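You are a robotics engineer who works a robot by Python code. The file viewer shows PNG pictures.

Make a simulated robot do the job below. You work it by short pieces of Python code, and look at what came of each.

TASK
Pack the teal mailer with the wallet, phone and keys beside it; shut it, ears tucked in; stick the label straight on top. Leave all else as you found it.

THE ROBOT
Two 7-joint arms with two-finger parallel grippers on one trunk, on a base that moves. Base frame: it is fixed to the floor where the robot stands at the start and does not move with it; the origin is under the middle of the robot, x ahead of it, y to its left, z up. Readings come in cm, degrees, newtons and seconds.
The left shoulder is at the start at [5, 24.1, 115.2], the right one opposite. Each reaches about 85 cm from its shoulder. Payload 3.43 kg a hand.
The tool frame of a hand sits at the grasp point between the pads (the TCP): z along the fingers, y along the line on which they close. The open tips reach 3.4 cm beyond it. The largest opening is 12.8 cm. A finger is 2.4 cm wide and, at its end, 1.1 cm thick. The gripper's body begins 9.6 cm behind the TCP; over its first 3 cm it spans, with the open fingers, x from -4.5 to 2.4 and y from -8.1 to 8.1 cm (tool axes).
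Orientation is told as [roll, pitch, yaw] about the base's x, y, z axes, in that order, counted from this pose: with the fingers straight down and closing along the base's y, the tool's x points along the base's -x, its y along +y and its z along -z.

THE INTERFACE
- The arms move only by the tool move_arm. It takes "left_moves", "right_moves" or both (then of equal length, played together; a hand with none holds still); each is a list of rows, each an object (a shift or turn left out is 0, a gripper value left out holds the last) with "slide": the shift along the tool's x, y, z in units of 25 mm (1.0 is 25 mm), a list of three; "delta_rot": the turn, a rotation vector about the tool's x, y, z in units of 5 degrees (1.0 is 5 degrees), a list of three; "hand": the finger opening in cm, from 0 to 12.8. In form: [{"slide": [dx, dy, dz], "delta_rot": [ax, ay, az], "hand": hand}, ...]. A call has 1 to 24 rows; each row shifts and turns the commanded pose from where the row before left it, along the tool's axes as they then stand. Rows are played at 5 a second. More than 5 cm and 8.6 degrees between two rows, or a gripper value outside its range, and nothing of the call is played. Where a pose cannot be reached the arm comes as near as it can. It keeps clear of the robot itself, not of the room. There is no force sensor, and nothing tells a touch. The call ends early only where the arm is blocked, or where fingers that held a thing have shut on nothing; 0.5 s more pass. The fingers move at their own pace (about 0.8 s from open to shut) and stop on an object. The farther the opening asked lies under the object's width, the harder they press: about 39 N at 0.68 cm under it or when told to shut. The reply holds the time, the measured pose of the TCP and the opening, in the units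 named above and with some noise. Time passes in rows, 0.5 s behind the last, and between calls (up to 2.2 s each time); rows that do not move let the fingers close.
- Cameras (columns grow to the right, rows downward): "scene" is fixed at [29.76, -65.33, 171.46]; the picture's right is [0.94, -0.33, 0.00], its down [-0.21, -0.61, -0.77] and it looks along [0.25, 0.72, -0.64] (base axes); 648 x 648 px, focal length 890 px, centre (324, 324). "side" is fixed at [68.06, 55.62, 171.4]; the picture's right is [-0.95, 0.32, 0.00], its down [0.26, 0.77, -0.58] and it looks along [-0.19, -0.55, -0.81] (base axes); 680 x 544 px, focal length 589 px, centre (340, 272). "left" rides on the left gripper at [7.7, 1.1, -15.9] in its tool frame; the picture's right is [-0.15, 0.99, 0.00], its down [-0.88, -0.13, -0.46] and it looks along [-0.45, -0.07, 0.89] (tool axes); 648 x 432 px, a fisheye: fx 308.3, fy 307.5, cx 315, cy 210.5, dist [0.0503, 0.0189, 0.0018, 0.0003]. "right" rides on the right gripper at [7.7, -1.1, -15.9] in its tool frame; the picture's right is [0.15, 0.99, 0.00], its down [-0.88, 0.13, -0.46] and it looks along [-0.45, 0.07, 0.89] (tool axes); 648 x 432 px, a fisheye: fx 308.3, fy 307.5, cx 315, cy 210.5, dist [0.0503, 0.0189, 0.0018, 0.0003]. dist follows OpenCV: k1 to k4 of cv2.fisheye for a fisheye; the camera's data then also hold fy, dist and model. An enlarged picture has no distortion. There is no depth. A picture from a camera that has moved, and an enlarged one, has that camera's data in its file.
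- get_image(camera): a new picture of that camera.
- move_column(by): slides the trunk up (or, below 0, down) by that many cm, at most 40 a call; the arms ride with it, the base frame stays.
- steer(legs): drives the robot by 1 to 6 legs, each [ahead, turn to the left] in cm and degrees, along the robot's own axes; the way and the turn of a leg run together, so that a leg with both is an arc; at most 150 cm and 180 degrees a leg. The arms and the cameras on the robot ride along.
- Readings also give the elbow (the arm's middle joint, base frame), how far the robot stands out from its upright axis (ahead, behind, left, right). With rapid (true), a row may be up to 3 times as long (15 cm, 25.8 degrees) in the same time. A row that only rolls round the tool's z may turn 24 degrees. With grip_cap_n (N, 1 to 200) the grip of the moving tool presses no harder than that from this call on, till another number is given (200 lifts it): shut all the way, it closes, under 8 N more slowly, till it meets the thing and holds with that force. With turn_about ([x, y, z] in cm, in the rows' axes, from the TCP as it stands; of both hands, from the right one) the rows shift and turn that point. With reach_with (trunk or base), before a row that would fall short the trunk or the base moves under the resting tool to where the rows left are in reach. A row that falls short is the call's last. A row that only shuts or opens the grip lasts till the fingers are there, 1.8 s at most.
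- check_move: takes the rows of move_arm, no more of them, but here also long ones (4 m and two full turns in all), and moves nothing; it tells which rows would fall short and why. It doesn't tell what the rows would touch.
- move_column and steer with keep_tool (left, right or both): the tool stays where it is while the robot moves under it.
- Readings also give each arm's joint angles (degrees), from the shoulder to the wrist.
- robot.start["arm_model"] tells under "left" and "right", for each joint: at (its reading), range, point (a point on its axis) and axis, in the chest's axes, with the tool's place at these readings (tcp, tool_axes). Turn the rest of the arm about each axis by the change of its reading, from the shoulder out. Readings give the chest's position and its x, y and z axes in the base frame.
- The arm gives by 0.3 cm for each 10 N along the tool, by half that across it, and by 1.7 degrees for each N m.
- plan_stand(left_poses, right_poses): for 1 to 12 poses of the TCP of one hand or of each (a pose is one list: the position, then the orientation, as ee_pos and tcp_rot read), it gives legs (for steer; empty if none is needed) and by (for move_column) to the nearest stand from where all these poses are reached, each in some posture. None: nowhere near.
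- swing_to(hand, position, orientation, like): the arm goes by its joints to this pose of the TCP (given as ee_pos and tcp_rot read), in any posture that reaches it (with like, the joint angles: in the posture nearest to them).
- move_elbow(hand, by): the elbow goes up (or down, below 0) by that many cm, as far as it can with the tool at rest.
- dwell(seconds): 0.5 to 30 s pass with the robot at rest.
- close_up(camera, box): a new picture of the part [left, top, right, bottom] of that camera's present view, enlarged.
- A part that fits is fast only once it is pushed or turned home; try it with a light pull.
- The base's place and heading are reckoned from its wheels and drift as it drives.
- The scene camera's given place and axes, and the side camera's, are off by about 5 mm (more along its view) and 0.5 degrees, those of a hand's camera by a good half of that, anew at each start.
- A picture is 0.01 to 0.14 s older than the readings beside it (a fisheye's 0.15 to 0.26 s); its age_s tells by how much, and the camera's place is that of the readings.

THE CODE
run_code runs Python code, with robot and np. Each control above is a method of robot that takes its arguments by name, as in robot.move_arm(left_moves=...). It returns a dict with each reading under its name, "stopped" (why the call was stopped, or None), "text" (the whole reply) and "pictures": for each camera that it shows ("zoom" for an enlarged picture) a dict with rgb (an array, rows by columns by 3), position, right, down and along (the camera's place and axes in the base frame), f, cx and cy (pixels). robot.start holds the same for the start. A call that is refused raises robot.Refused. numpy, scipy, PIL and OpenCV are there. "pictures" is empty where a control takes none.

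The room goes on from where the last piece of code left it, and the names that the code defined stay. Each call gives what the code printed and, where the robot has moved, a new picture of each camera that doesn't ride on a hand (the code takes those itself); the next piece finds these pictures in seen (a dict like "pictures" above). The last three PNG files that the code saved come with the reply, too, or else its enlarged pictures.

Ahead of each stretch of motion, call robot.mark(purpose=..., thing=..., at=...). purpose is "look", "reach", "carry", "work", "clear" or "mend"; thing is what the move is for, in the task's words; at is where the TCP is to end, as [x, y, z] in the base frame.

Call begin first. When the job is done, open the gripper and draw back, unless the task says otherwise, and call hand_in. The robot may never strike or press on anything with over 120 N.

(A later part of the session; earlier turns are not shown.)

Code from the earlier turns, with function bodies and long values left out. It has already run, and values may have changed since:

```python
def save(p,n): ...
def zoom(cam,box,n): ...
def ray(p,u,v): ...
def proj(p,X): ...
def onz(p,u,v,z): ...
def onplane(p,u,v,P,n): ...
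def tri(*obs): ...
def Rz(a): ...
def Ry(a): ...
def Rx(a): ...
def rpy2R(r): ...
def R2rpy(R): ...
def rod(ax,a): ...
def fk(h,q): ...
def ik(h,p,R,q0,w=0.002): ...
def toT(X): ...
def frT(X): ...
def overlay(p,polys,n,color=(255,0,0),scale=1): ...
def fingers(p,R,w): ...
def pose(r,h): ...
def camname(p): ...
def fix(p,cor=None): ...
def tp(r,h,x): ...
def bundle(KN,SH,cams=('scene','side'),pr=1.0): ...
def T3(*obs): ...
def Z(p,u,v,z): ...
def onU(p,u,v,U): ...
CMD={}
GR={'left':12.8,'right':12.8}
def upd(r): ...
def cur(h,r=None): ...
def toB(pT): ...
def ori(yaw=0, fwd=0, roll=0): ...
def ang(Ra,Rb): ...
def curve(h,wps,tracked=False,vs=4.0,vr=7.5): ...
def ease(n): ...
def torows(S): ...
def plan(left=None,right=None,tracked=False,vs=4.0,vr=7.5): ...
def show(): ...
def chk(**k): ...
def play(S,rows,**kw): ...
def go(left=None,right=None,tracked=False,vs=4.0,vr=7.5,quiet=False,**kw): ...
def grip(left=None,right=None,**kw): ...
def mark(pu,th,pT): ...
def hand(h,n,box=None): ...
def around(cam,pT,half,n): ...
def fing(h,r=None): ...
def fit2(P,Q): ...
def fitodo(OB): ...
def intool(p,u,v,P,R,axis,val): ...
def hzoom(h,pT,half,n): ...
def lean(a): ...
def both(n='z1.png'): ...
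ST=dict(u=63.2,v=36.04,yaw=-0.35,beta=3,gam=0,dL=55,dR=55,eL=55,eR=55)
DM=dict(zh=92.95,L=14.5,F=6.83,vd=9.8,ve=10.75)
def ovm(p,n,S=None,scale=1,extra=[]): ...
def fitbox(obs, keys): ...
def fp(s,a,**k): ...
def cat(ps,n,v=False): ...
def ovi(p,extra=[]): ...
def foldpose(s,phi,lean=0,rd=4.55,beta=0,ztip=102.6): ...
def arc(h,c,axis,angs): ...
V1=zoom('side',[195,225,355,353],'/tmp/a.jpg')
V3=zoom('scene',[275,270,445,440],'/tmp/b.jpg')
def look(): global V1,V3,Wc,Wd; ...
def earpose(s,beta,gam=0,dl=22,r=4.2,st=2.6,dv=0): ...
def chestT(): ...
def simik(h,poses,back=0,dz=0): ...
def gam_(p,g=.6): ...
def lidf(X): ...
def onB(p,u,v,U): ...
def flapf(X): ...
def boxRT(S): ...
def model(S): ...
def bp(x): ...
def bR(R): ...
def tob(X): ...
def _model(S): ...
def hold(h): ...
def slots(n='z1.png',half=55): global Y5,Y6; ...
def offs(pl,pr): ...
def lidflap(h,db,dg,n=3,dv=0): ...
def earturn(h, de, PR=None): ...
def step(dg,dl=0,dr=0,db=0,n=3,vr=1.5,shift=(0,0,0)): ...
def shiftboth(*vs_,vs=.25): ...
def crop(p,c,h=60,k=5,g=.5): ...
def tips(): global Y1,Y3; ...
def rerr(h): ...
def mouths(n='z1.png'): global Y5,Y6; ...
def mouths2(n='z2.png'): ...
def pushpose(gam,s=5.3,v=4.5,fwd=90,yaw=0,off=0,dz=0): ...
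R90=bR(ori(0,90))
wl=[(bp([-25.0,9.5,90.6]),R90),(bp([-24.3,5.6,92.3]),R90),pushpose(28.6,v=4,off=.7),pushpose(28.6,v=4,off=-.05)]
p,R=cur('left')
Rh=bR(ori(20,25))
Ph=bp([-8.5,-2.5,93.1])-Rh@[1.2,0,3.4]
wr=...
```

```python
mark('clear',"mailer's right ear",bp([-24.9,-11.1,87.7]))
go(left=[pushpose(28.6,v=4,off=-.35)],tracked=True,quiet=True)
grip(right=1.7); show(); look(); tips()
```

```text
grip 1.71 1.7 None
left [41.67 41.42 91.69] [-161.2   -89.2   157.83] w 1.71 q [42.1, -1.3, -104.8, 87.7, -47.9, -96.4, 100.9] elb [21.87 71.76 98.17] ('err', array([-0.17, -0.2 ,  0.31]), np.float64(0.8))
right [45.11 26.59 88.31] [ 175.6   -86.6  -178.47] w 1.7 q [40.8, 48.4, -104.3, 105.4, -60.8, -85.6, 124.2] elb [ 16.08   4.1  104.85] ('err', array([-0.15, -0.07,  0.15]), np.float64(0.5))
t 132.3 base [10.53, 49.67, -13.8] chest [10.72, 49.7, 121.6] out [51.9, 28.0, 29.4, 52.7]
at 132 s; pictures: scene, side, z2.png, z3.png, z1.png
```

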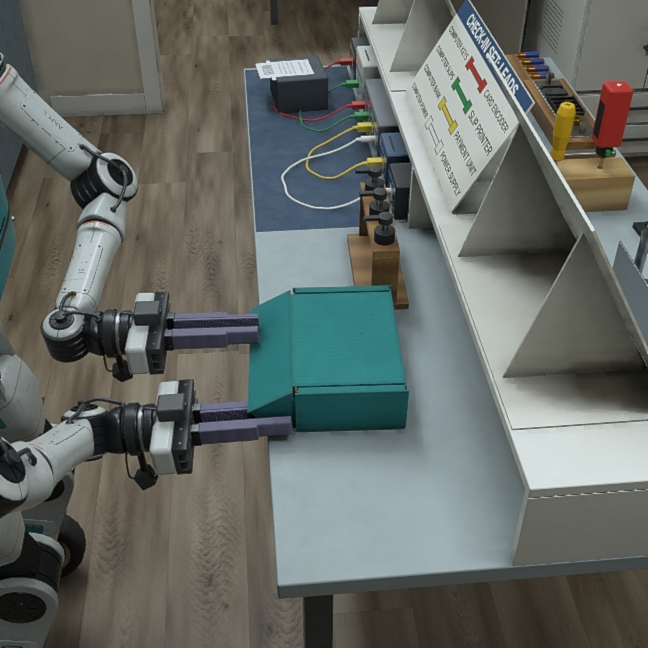

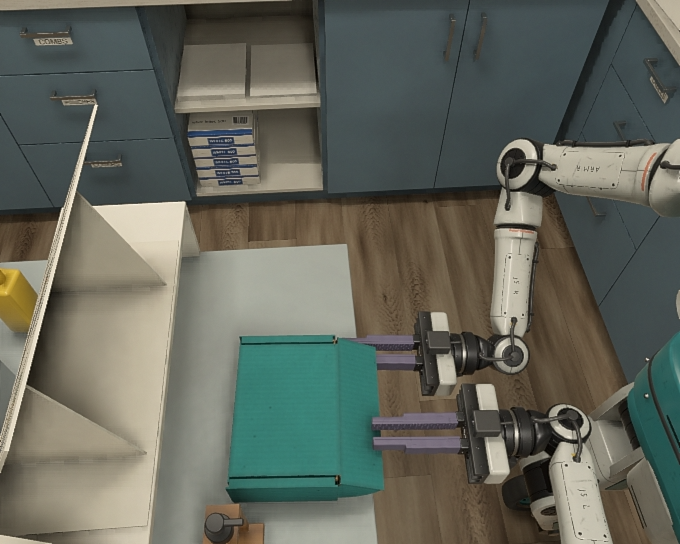

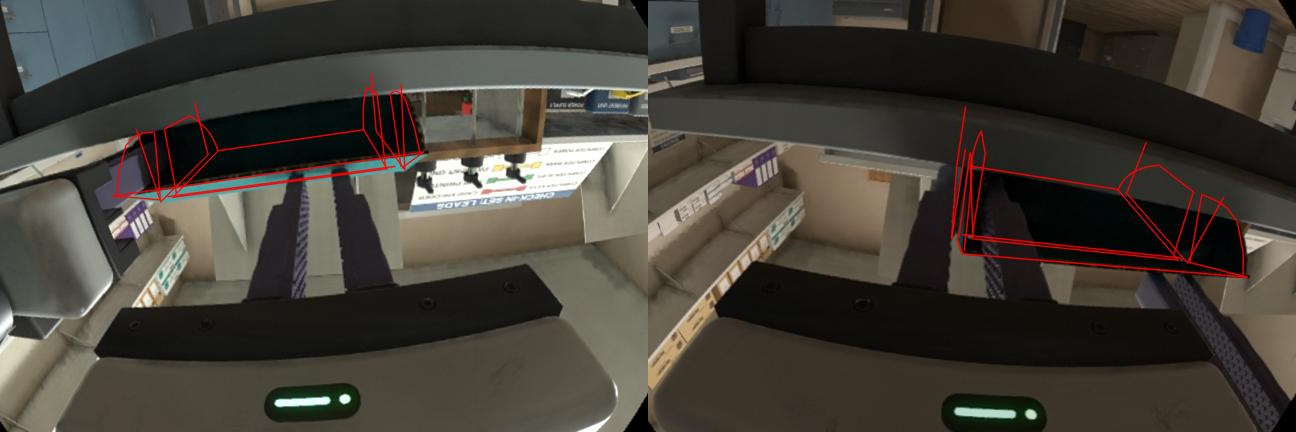

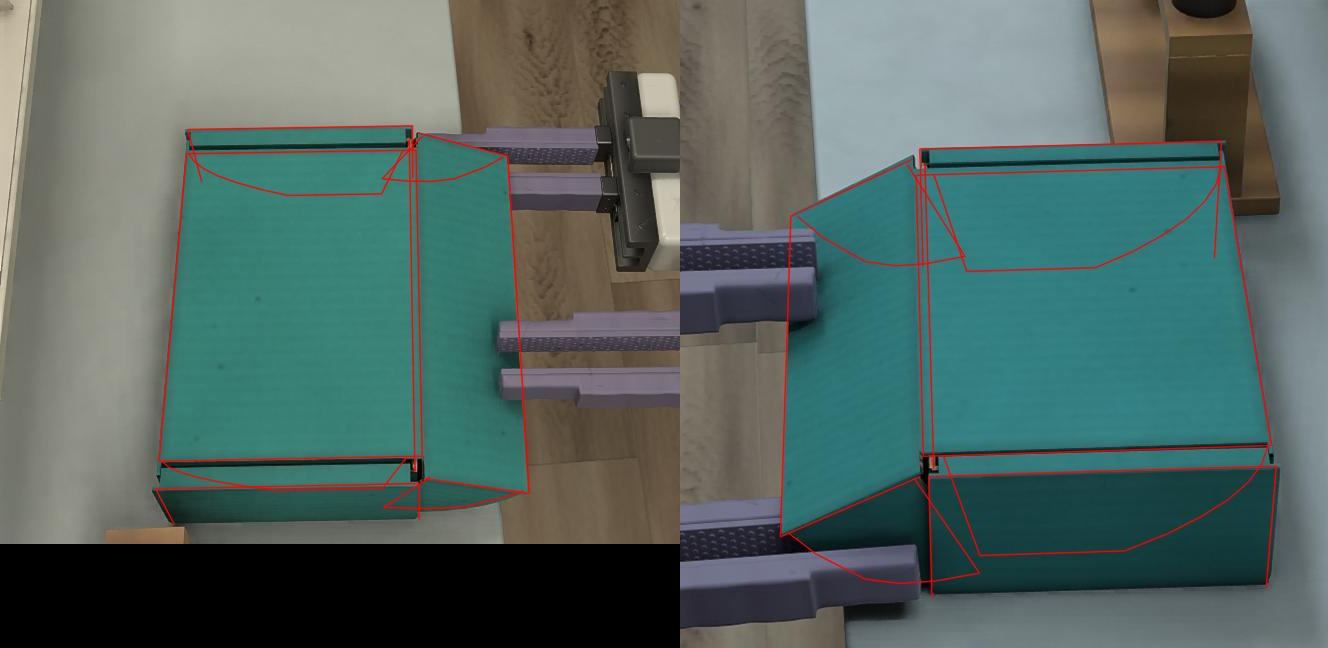

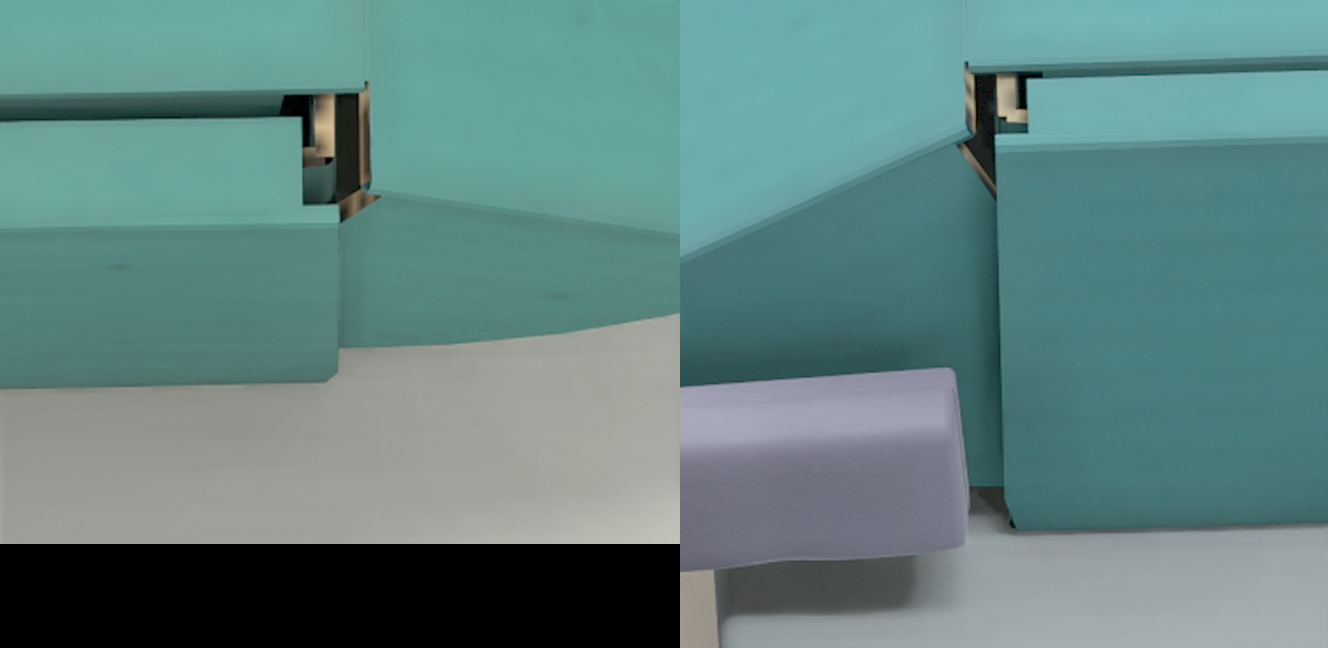

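```python
Rh=bR(ori(15,22)); Ph=bp([-8.5,0,93.05])-Rh@[1.2,0,3.4]
wr=[(bp([-19,-10.85,87.75]),bR(ori(0,93))),(bp([-22,-10.85,87.65]),bR(ori(0,91))),(bp([-24.9,-11.0,87.7]),R90),(bp([-25.1,-12.5,90.5]),bR(ori(4,84))),(bp([-21,-13.5,97.5]),bR(ori(12,58))),(bp([-13.5,-6,99.5]),bR(ori(15,32))),(Ph+[0,0,1.2],Rh)]
mark('reach',"mailer's lid",Ph)
go(right=wr,tracked=True,vs=2.0,vr=6.5)
go(right=[(Ph+[0,0,-.5],Rh)],tracked=True,vs=.6)
look()
```

```text
left [41.67 41.41 91.66] [-161.    -89.3   157.43] w 1.71 q [42.1, -1.3, -104.7, 87.9, -47.8, -96.5, 100.7] elb [21.67 71.83 98.26] ('err', array([-0.17, -0.21,  0.28]), np.float64(0.8))
right [55.36 36.68 97.87] [ -0.2  -22.    12.03] w 1.7 q [89.1, 33.7, -92.0, 90.3, 73.0, -72.4, 48.1] elb [ 29.    10.88 120.97] ('err', array([-0.07, -0.11,  0.02]), np.float64(0.3))
t 136.8 base [10.53, 49.67, -13.8] chest [10.67, 49.64, 121.51] out [61.3, 28.0, 29.4, 45.9]
left [41.63 41.42 91.64] [-161.9   -89.3   158.33] w 1.71 q [42.1, -1.2, -104.7, 87.8, -47.7, -96.4, 100.7] elb [21.67 71.83 98.26] ('err', array([-0.21, -0.2 ,  0.26]), np.float64(0.8))
right [55.32 36.61 96.75] [ -0.1  -22.3   11.83] w 1.7 q [87.7, 33.6, -92.3, 90.1, 71.6, -71.2, 48.4] elb [ 28.85  10.93 120.56] ('err', array([-0.1 , -0.18,  0.6 ]), np.float64(0.3))
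t 137.8 base [10.53, 49.66, -13.8] chest [10.57, 49.71, 121.62] out [61.3, 28.0, 29.4, 45.8]
at 138 s; pictures: scene, side, z2.png, z3.png
```

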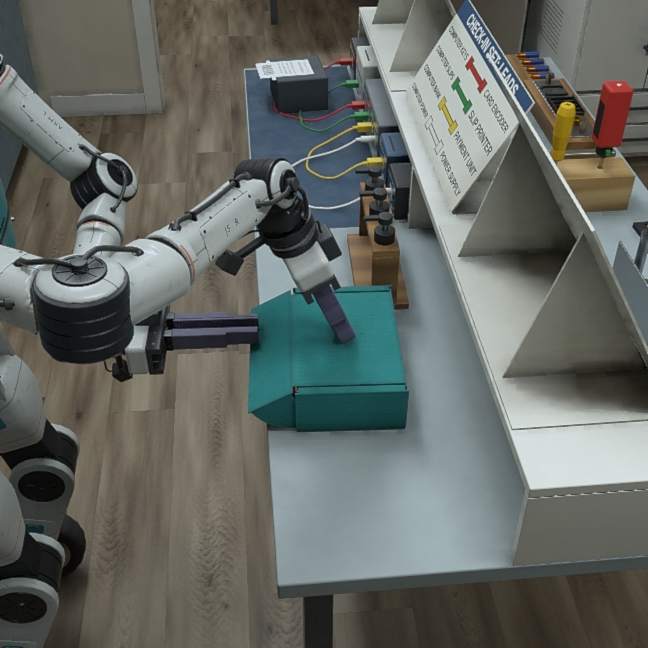

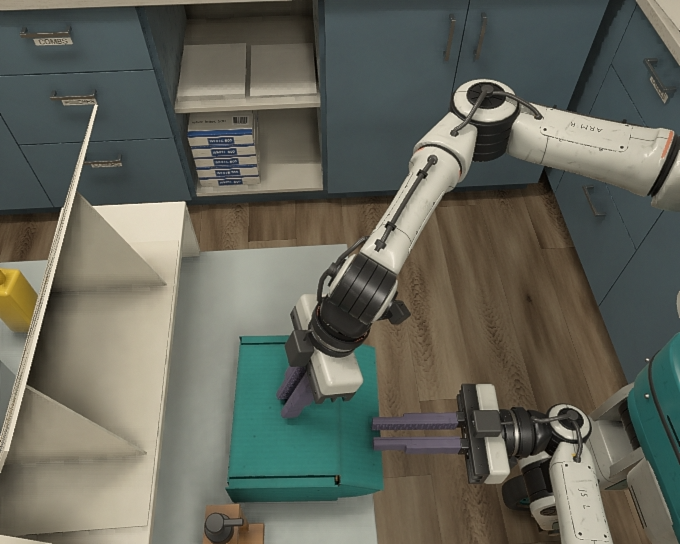

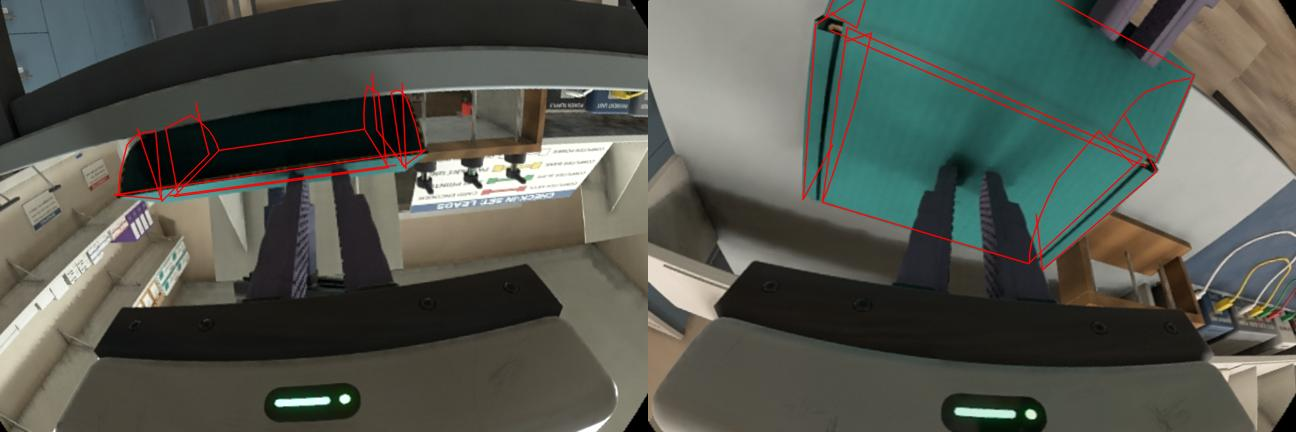

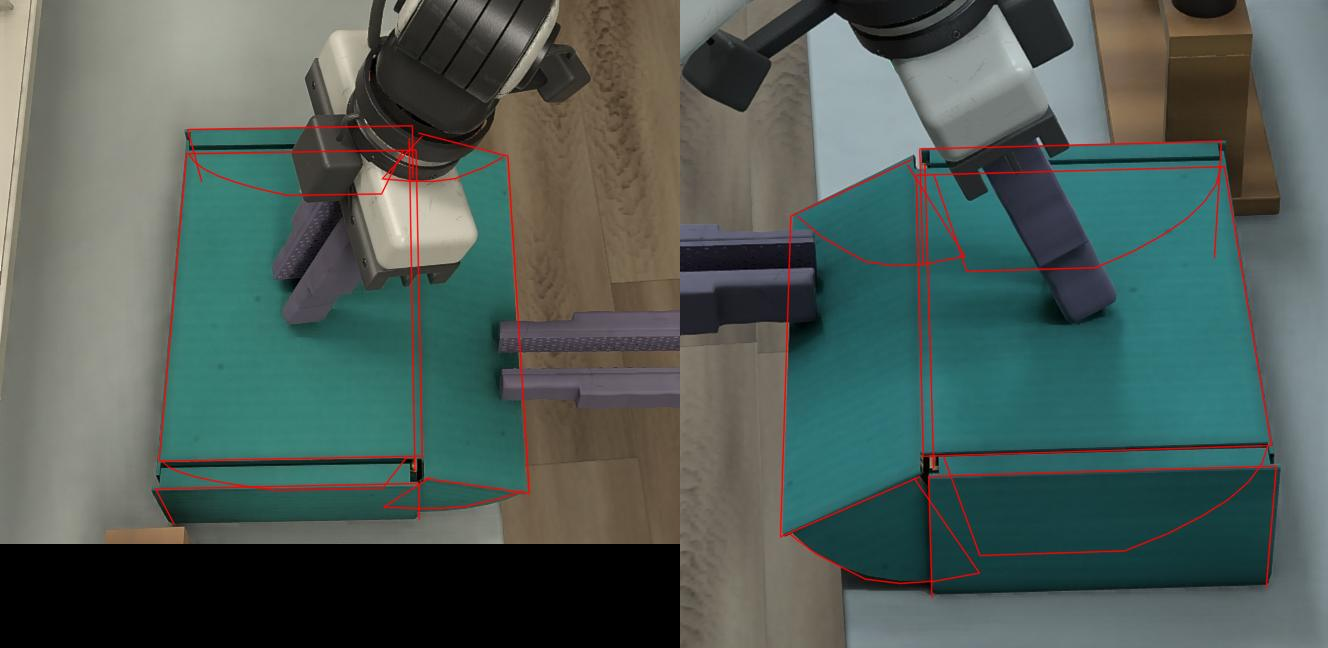

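```python
wl=[pushpose(g,v=4,off=o) for g,o in [(36,-.3),(44,-.3),(52,-.3),(60,-.3),(68,-.25),(76,-.2),(83,-.15),(90,-.1)]]
mark('work',"mailer's front flap and ears",wl[-1][0])
go(left=wl,tracked=True,vs=.6); ST['gam']=88; look(); tips(); print(rerr('left'))
```

```text
left [45.73 41.31 88.95] [-138.    -89.6   134.43] w 1.68 q [42.2, -2.5, -102.7, 77.4, -47.0, -88.5, 106.2] elb [22.08 71.32 98.35] ('err', array([-0.61, -0.05,  0.15]), np.float64(0.5))
right [55.64 36.52 96.86] [ -0.2  -22.7   11.83] w 1.7 q [87.7, 33.6, -92.3, 90.0, 71.1, -71.0, 48.5] elb [ 28.89  10.96 120.52] ('err', array([ 0.22, -0.28,  0.71]), np.float64(0.7))
t 140.5 base [10.53, 49.67, -13.8] chest [10.59, 49.72, 121.6] out [61.6, 28.0, 29.4, 45.8]
[-0.27 -0.3  -0.28]
at 140 s; pictures: scene, side, z2.png, z3.png, z1.png
```

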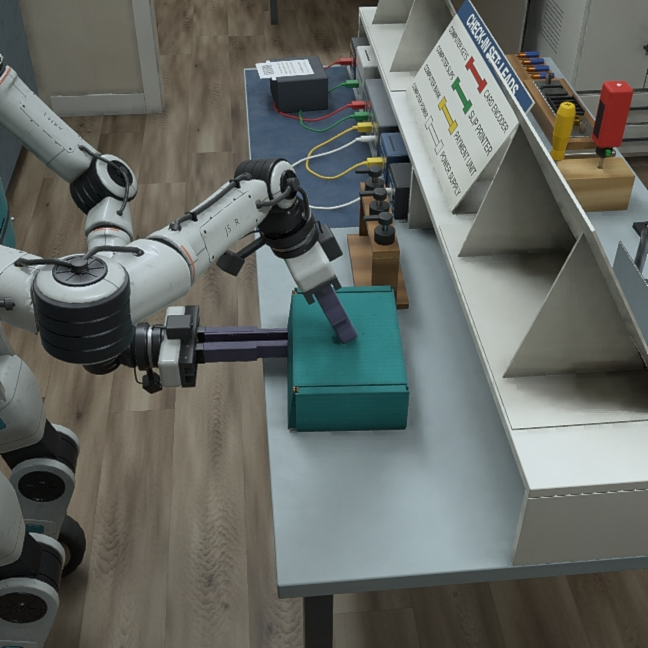

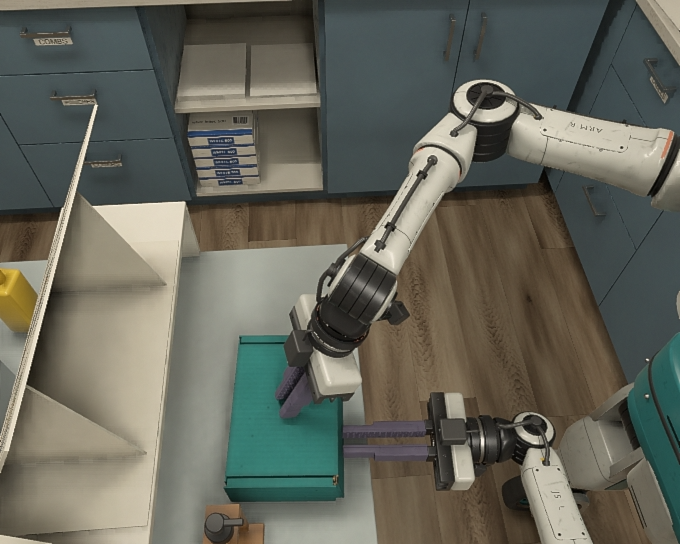

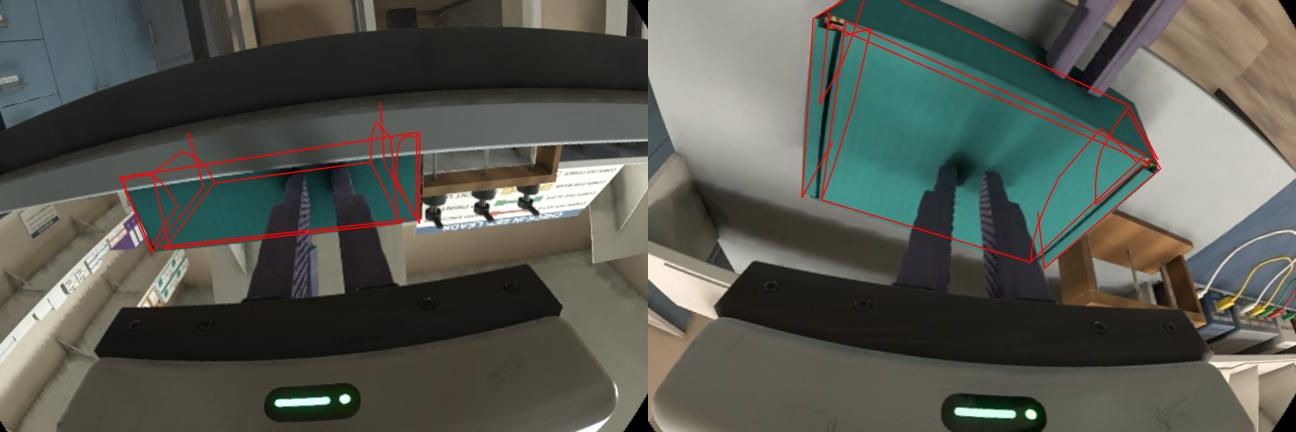

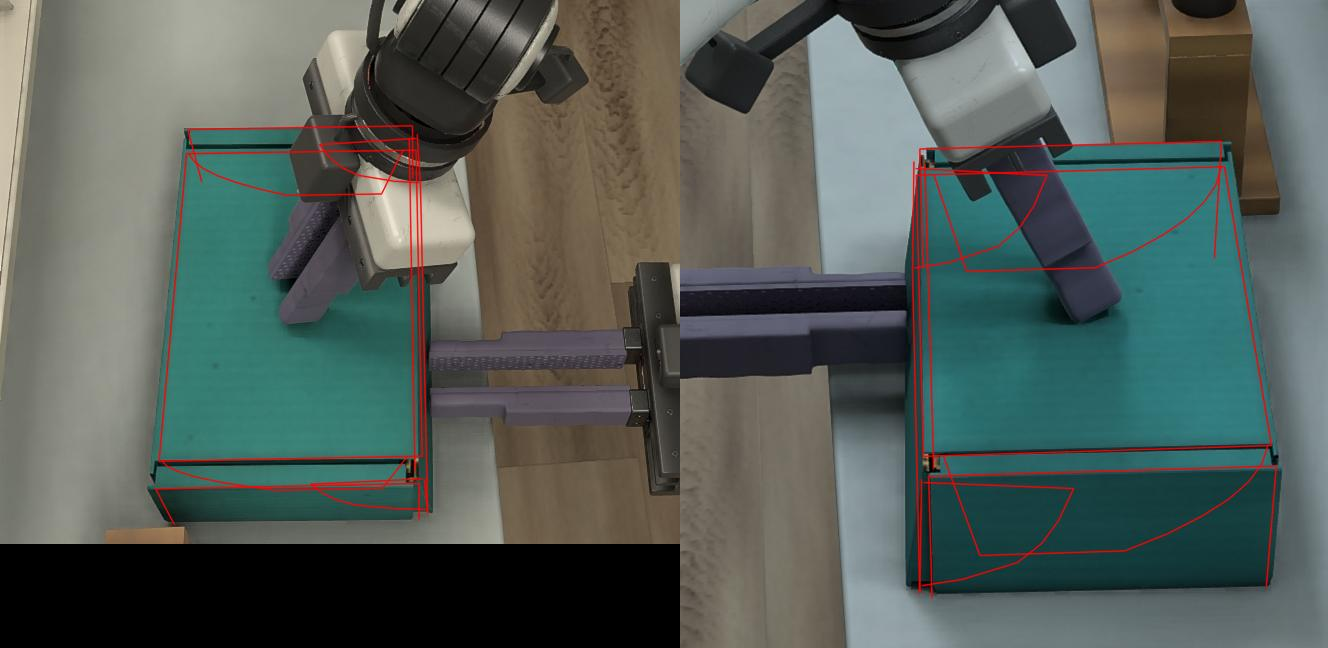

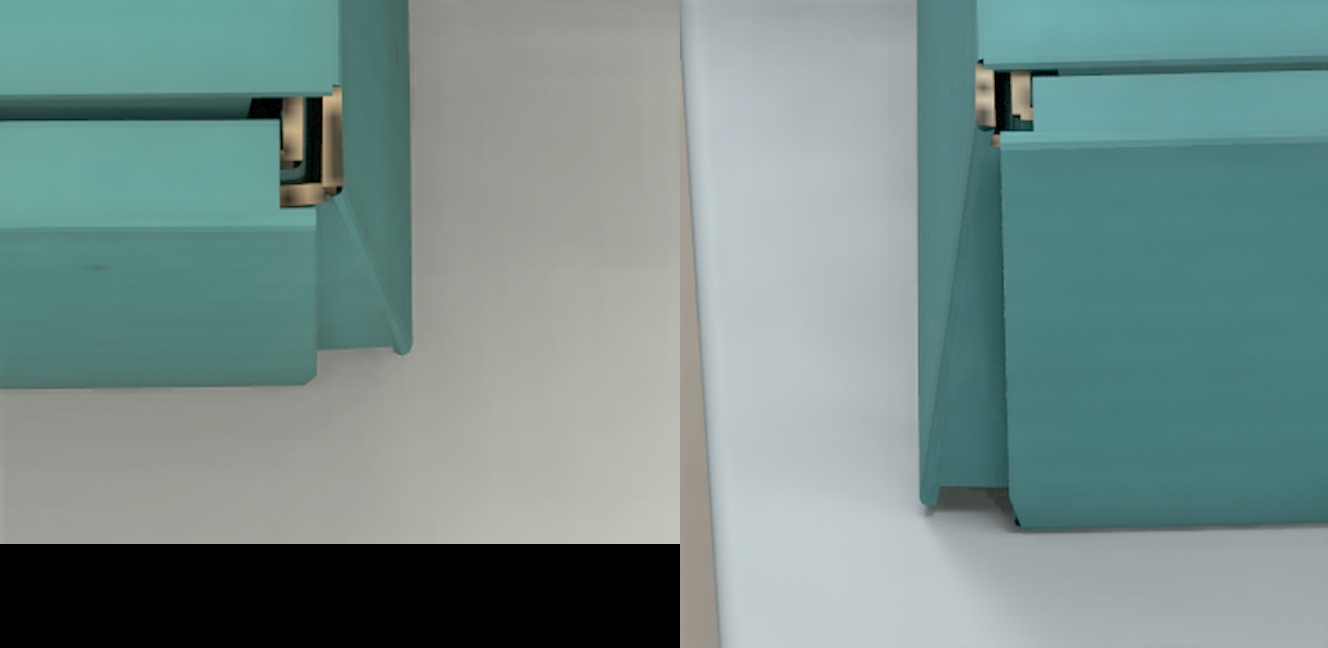

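```python
B=Rz(ST['yaw'])
pl,pr=CMD['left'][0],CMD['right'][0]
go(left=[(pl+B@[.2,0,0],None),(pl+B@[1.15,0,-.05],None)],right=[(pr+B@[-.1,0,-.3],None),(pr+B@[-.2,0,-.35],None)],tracked=True,vs=.3)
ST['u']+=.25; ST['gam']=90; look(); tips(); print(rerr('left'))
```

```text
left [46.69 41.2  88.91] [-149.3   -89.5   145.53] w 1.65 q [43.0, -3.1, -103.1, 75.3, -46.3, -87.4, 107.6] elb [22.31 70.93 98.78] ('err', array([-0.8 , -0.1 ,  0.16]), np.float64(0.7))
right [55.7  36.51 96.87] [ -0.4  -23.5   11.73] w 1.7 q [87.3, 33.9, -92.4, 90.6, 70.0, -70.4, 49.2] elb [ 28.73  10.52 120.49] ('err', array([ 0.47, -0.29,  1.07]), np.float64(1.6))
t 141.6 base [10.53, 49.67, -13.8] chest [10.59, 49.68, 121.72] out [61.6, 28.0, 29.5, 45.9]
[-0.26 -0.43 -0.48]
at 142 s; pictures: scene, side, z2.png, z3.png, z1.png
```

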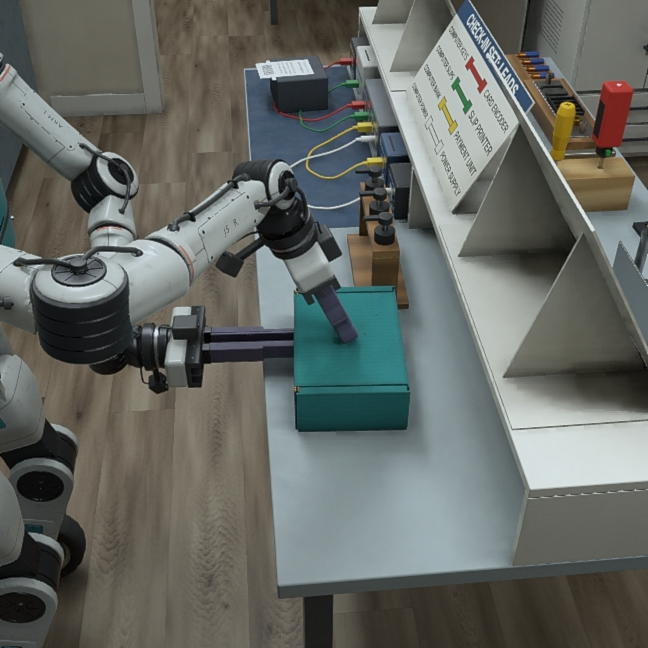

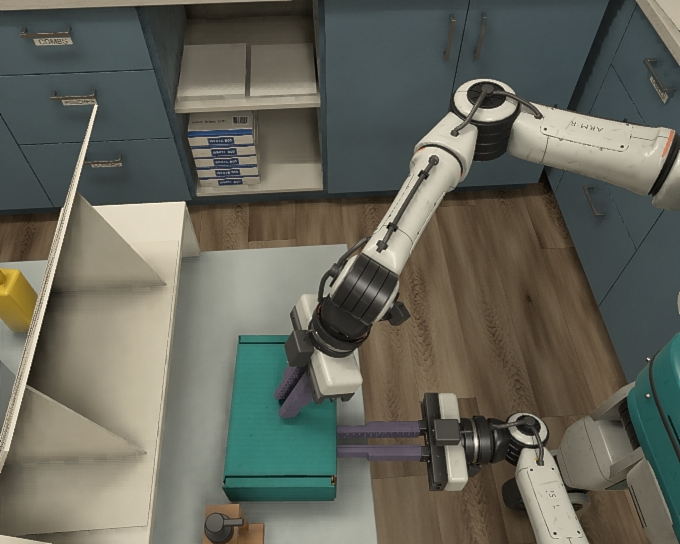

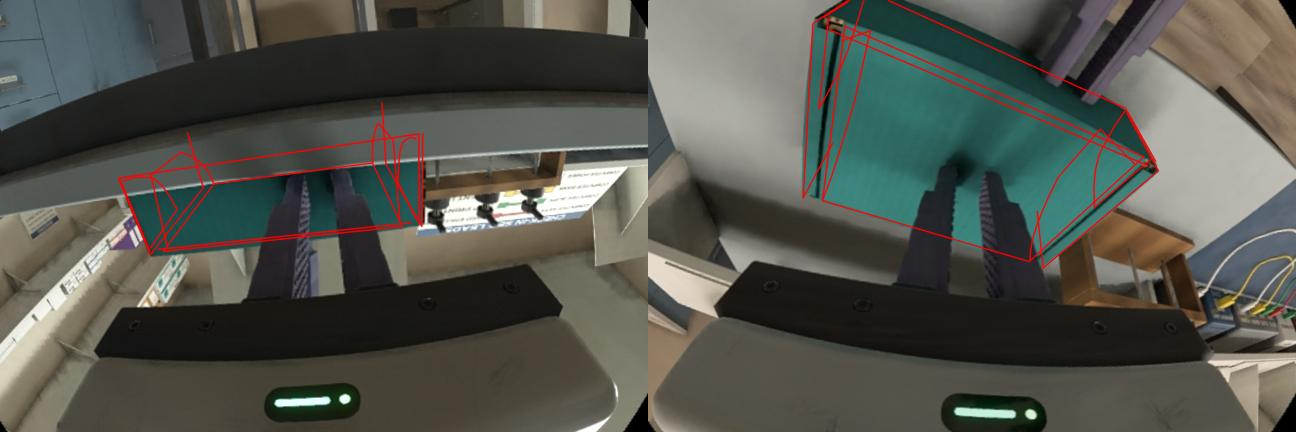

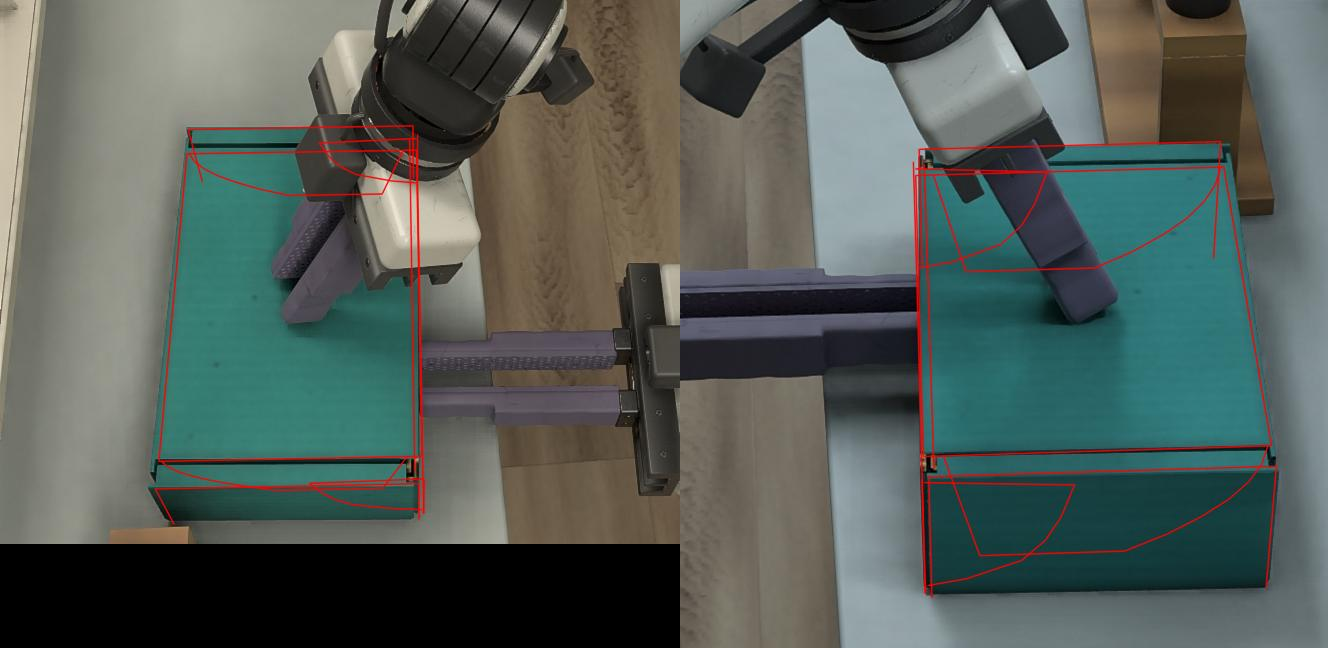

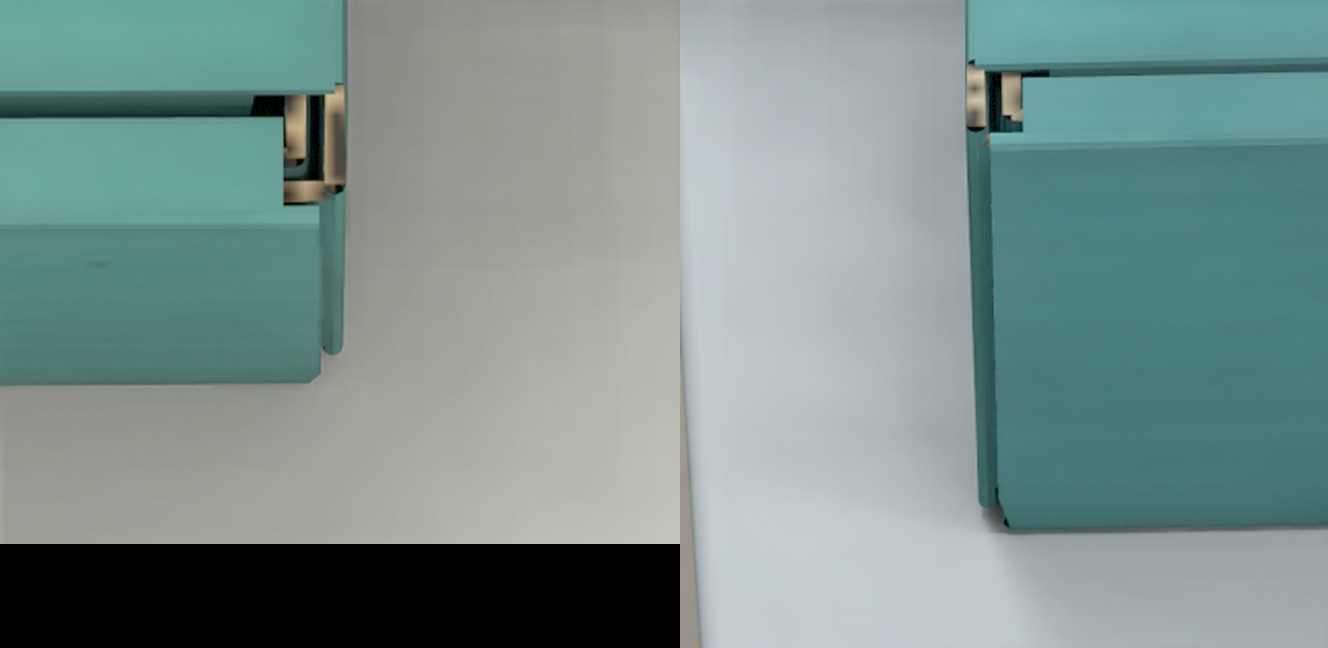

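```python
show()
print(CMD, GR, ST)
```

```text
left [46.69 41.2  88.91] [-149.3   -89.5   145.53] w 1.65 q [43.0, -3.1, -103.1, 75.3, -46.3, -87.4, 107.6] elb [22.31 70.93 98.78] ('err', array([-0.8 , -0.1 ,  0.16]), np.float64(0.7))
right [55.7  36.51 96.87] [ -0.4  -23.5   11.73] w 1.7 q [87.3, 33.9, -92.4, 90.6, 70.0, -70.4, 49.2] elb [ 28.73  10.52 120.49] ('err', array([ 0.47, -0.29,  1.07]), np.float64(1.6))
t 141.6 base [10.53, 49.67, -13.8] chest [10.59, 49.68, 121.72] out [61.6, 28.0, 29.5, 45.9]
{'right': (array([55.23, 36.81, 95.8 ]), array([[-0.91, -0.2 ,  0.37],
       [-0.19,  0.98,  0.08],
       [-0.37,  0.  , -0.93]])), 'left': (array([47.49, 41.3 , 88.75]), array([[-0.  ,  0.06,  1.  ],
       [ 0.  ,  1.  , -0.06],
       [-1.  ,  0.  , -0.  ]]))} {'left': 1.7, 'right': 1.7} {'u': 64.32000000000001, 'v': 36.339999999999996, 'yaw': -3.29, 'beta': 90.1, 'gam': 90, 'dL': 90, 'dR': 90, 'eL': 90, 'eR': 90, 'pitch': 0, 'roll': 0, 'dz': 0}
at 142 s; pictures: none, as the robot has not moved
```

```python
p,R=CMD['left']
tgt=p-R[:,2]*5.0+np.array([0,0.5,0.8])
mark('clear','mailer front flap',tgt)
go(left=[(tgt,R,1.7)],tracked=True,vs=1.5)
tips(); look()
```

```text
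left [42.33 41.92 89.51] [-155.8   -89.8   152.23] w 1.72 q [41.1, -0.9, -105.4, 84.2, -48.1, -94.4, 103.9] elb [21.34 72.   97.9 ] ('err', array([-0.17, -0.16, -0.04]), np.float64(0.3))
right [55.53 36.57 96.63] [ -0.3  -23.2   11.63] w 1.7 q [87.4, 33.9, -92.4, 90.7, 70.4, -70.6, 49.2] elb [ 28.73  10.52 120.49] ('err', array([ 0.3 , -0.23,  0.83]), np.float64(1.2))
t 143.0 base [10.53, 49.67, -13.8] chest [10.55, 49.63, 121.78] out [61.5, 28.0, 29.5, 46.0]
at 143 s; pictures: scene, side, z1.png, z2.png, z3.png
```

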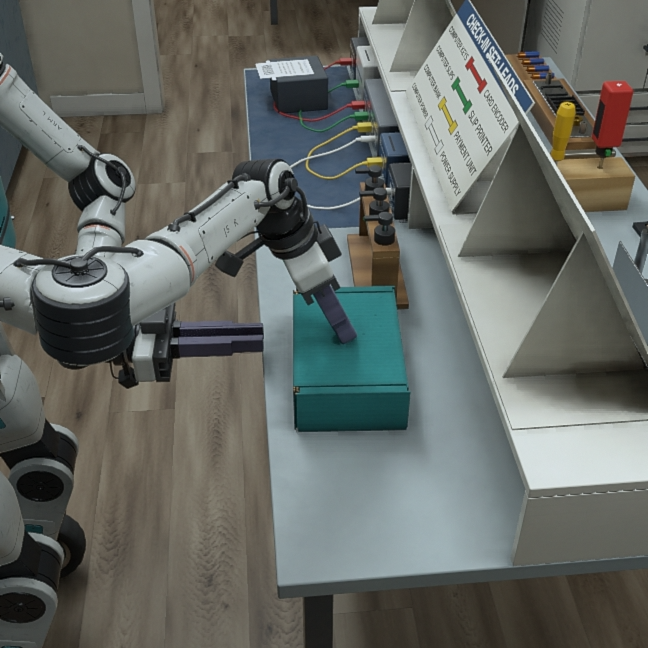

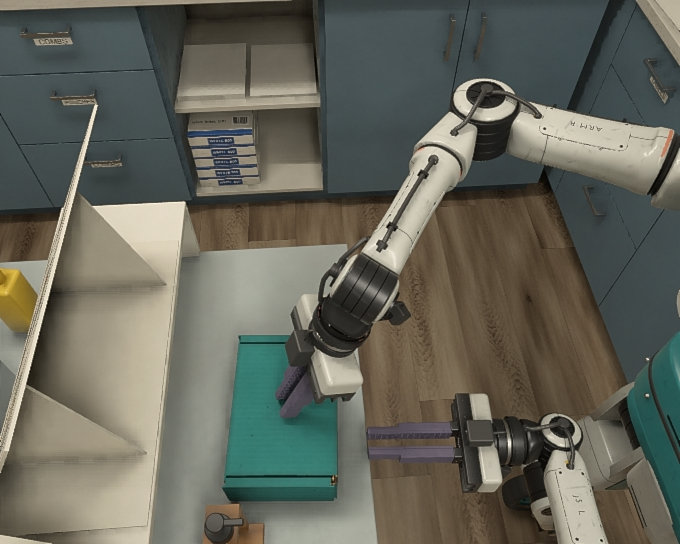

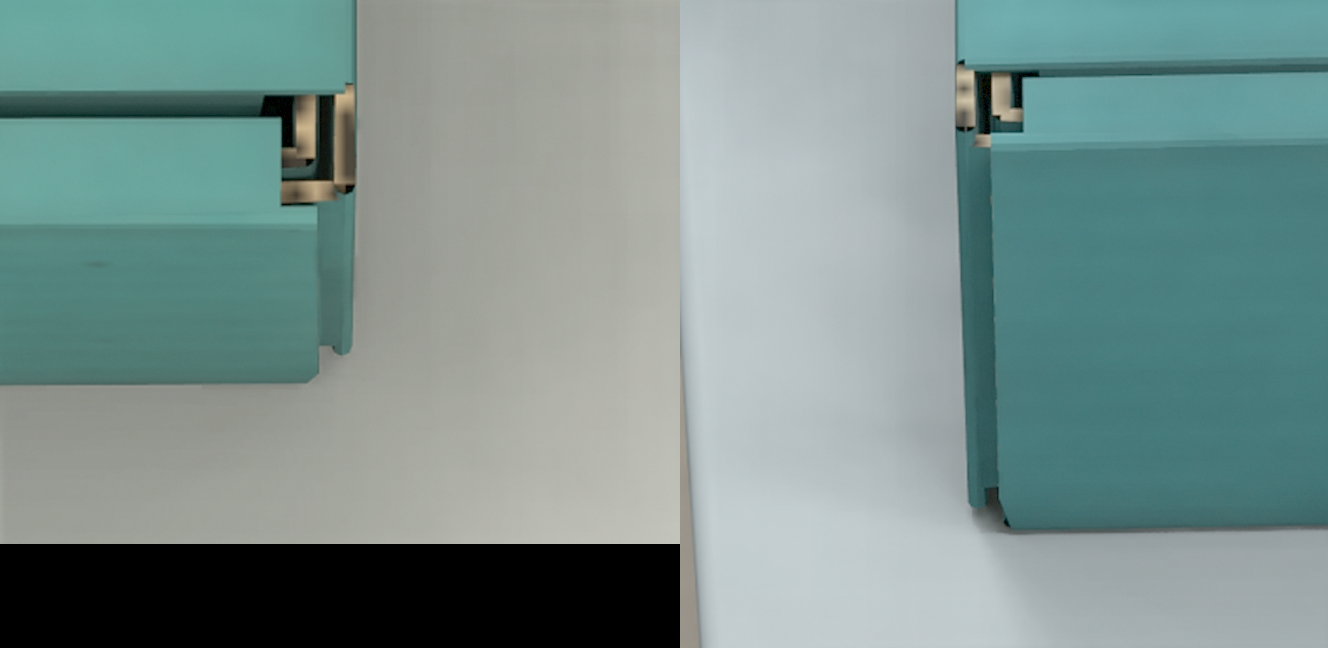

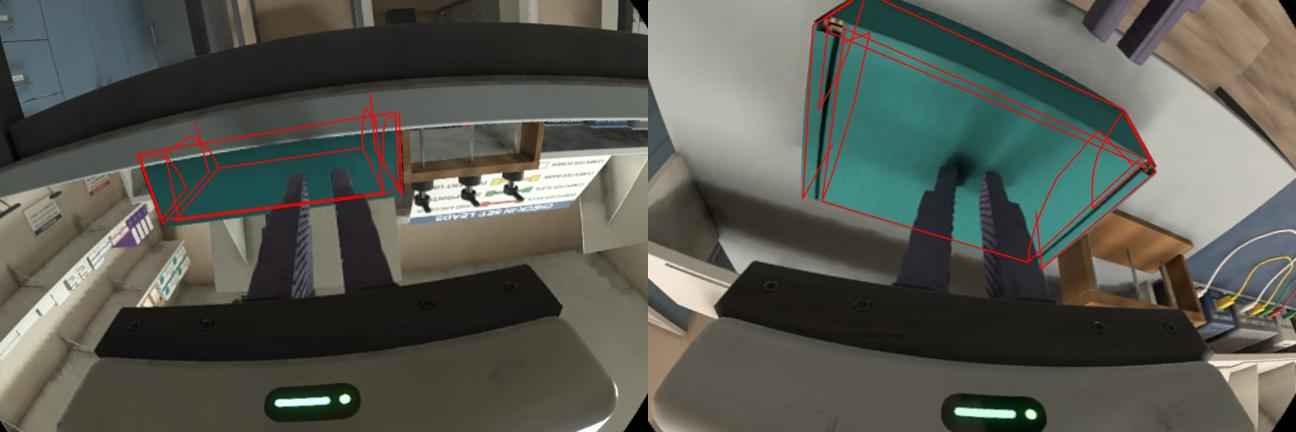

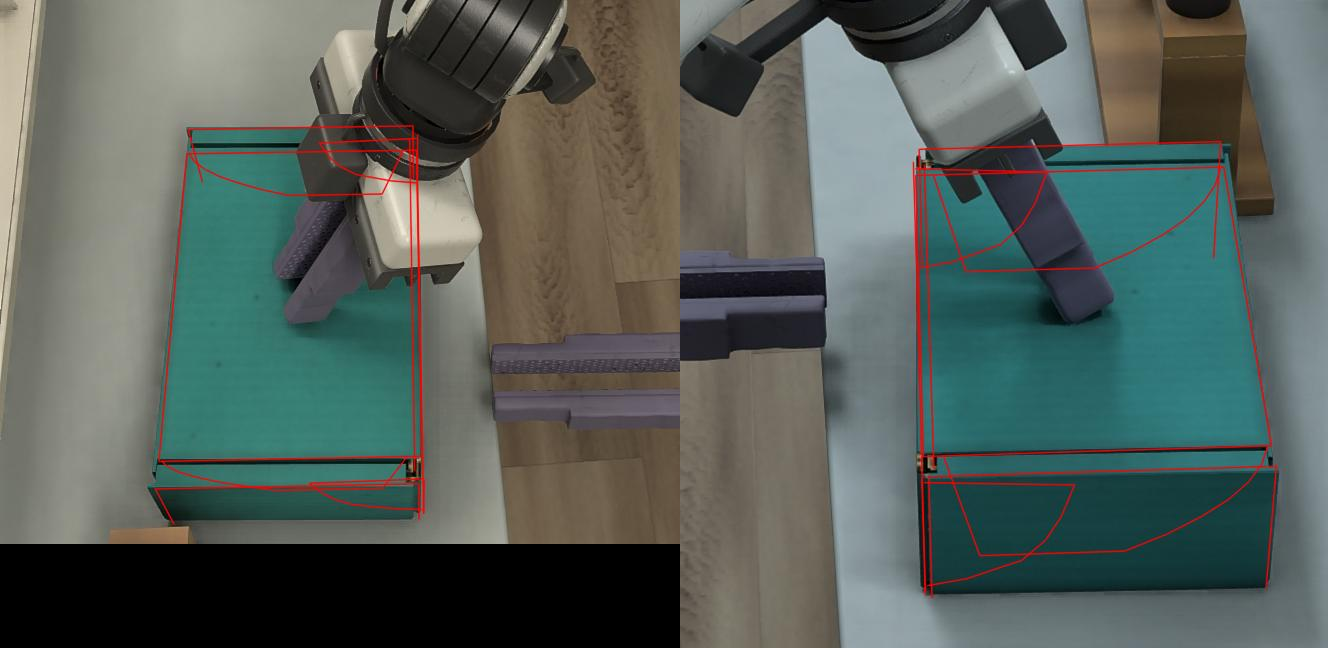

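```python
p,R=CMD['right']
tgt=p+np.array([0,0,1.5])-R[:,2]*7.0
mark('clear','mailer lid',tgt)
go(right=[(p+np.array([0,0,1.5]),R,1.7),(tgt,R,1.7)],tracked=True,vs=2.0)
tips(); look()
```

```text
left [42.42 42.04 89.54] [-151.5   -89.8   148.03] w 1.72 q [41.1, -0.9, -105.3, 84.1, -48.1, -94.4, 104.0] elb [21.34 72.   97.9 ] ('err', array([-0.08, -0.05, -0.01]), np.float64(0.3))
right [ 52.74  36.19 103.87] [ -0.2  -22.    11.83] w 1.7 q [93.5, 37.3, -87.5, 97.8, 76.6, -79.9, 50.1] elb [ 27.91   9.04 123.37] ('err', array([ 0.08, -0.09,  0.07]), np.float64(0.2))
t 145.3 base [10.53, 49.67, -13.8] chest [10.68, 49.63, 121.74] out [58.5, 28.0, 29.5, 47.5]
at 145 s; pictures: scene, side, z1.png, z2.png, z3.png
```

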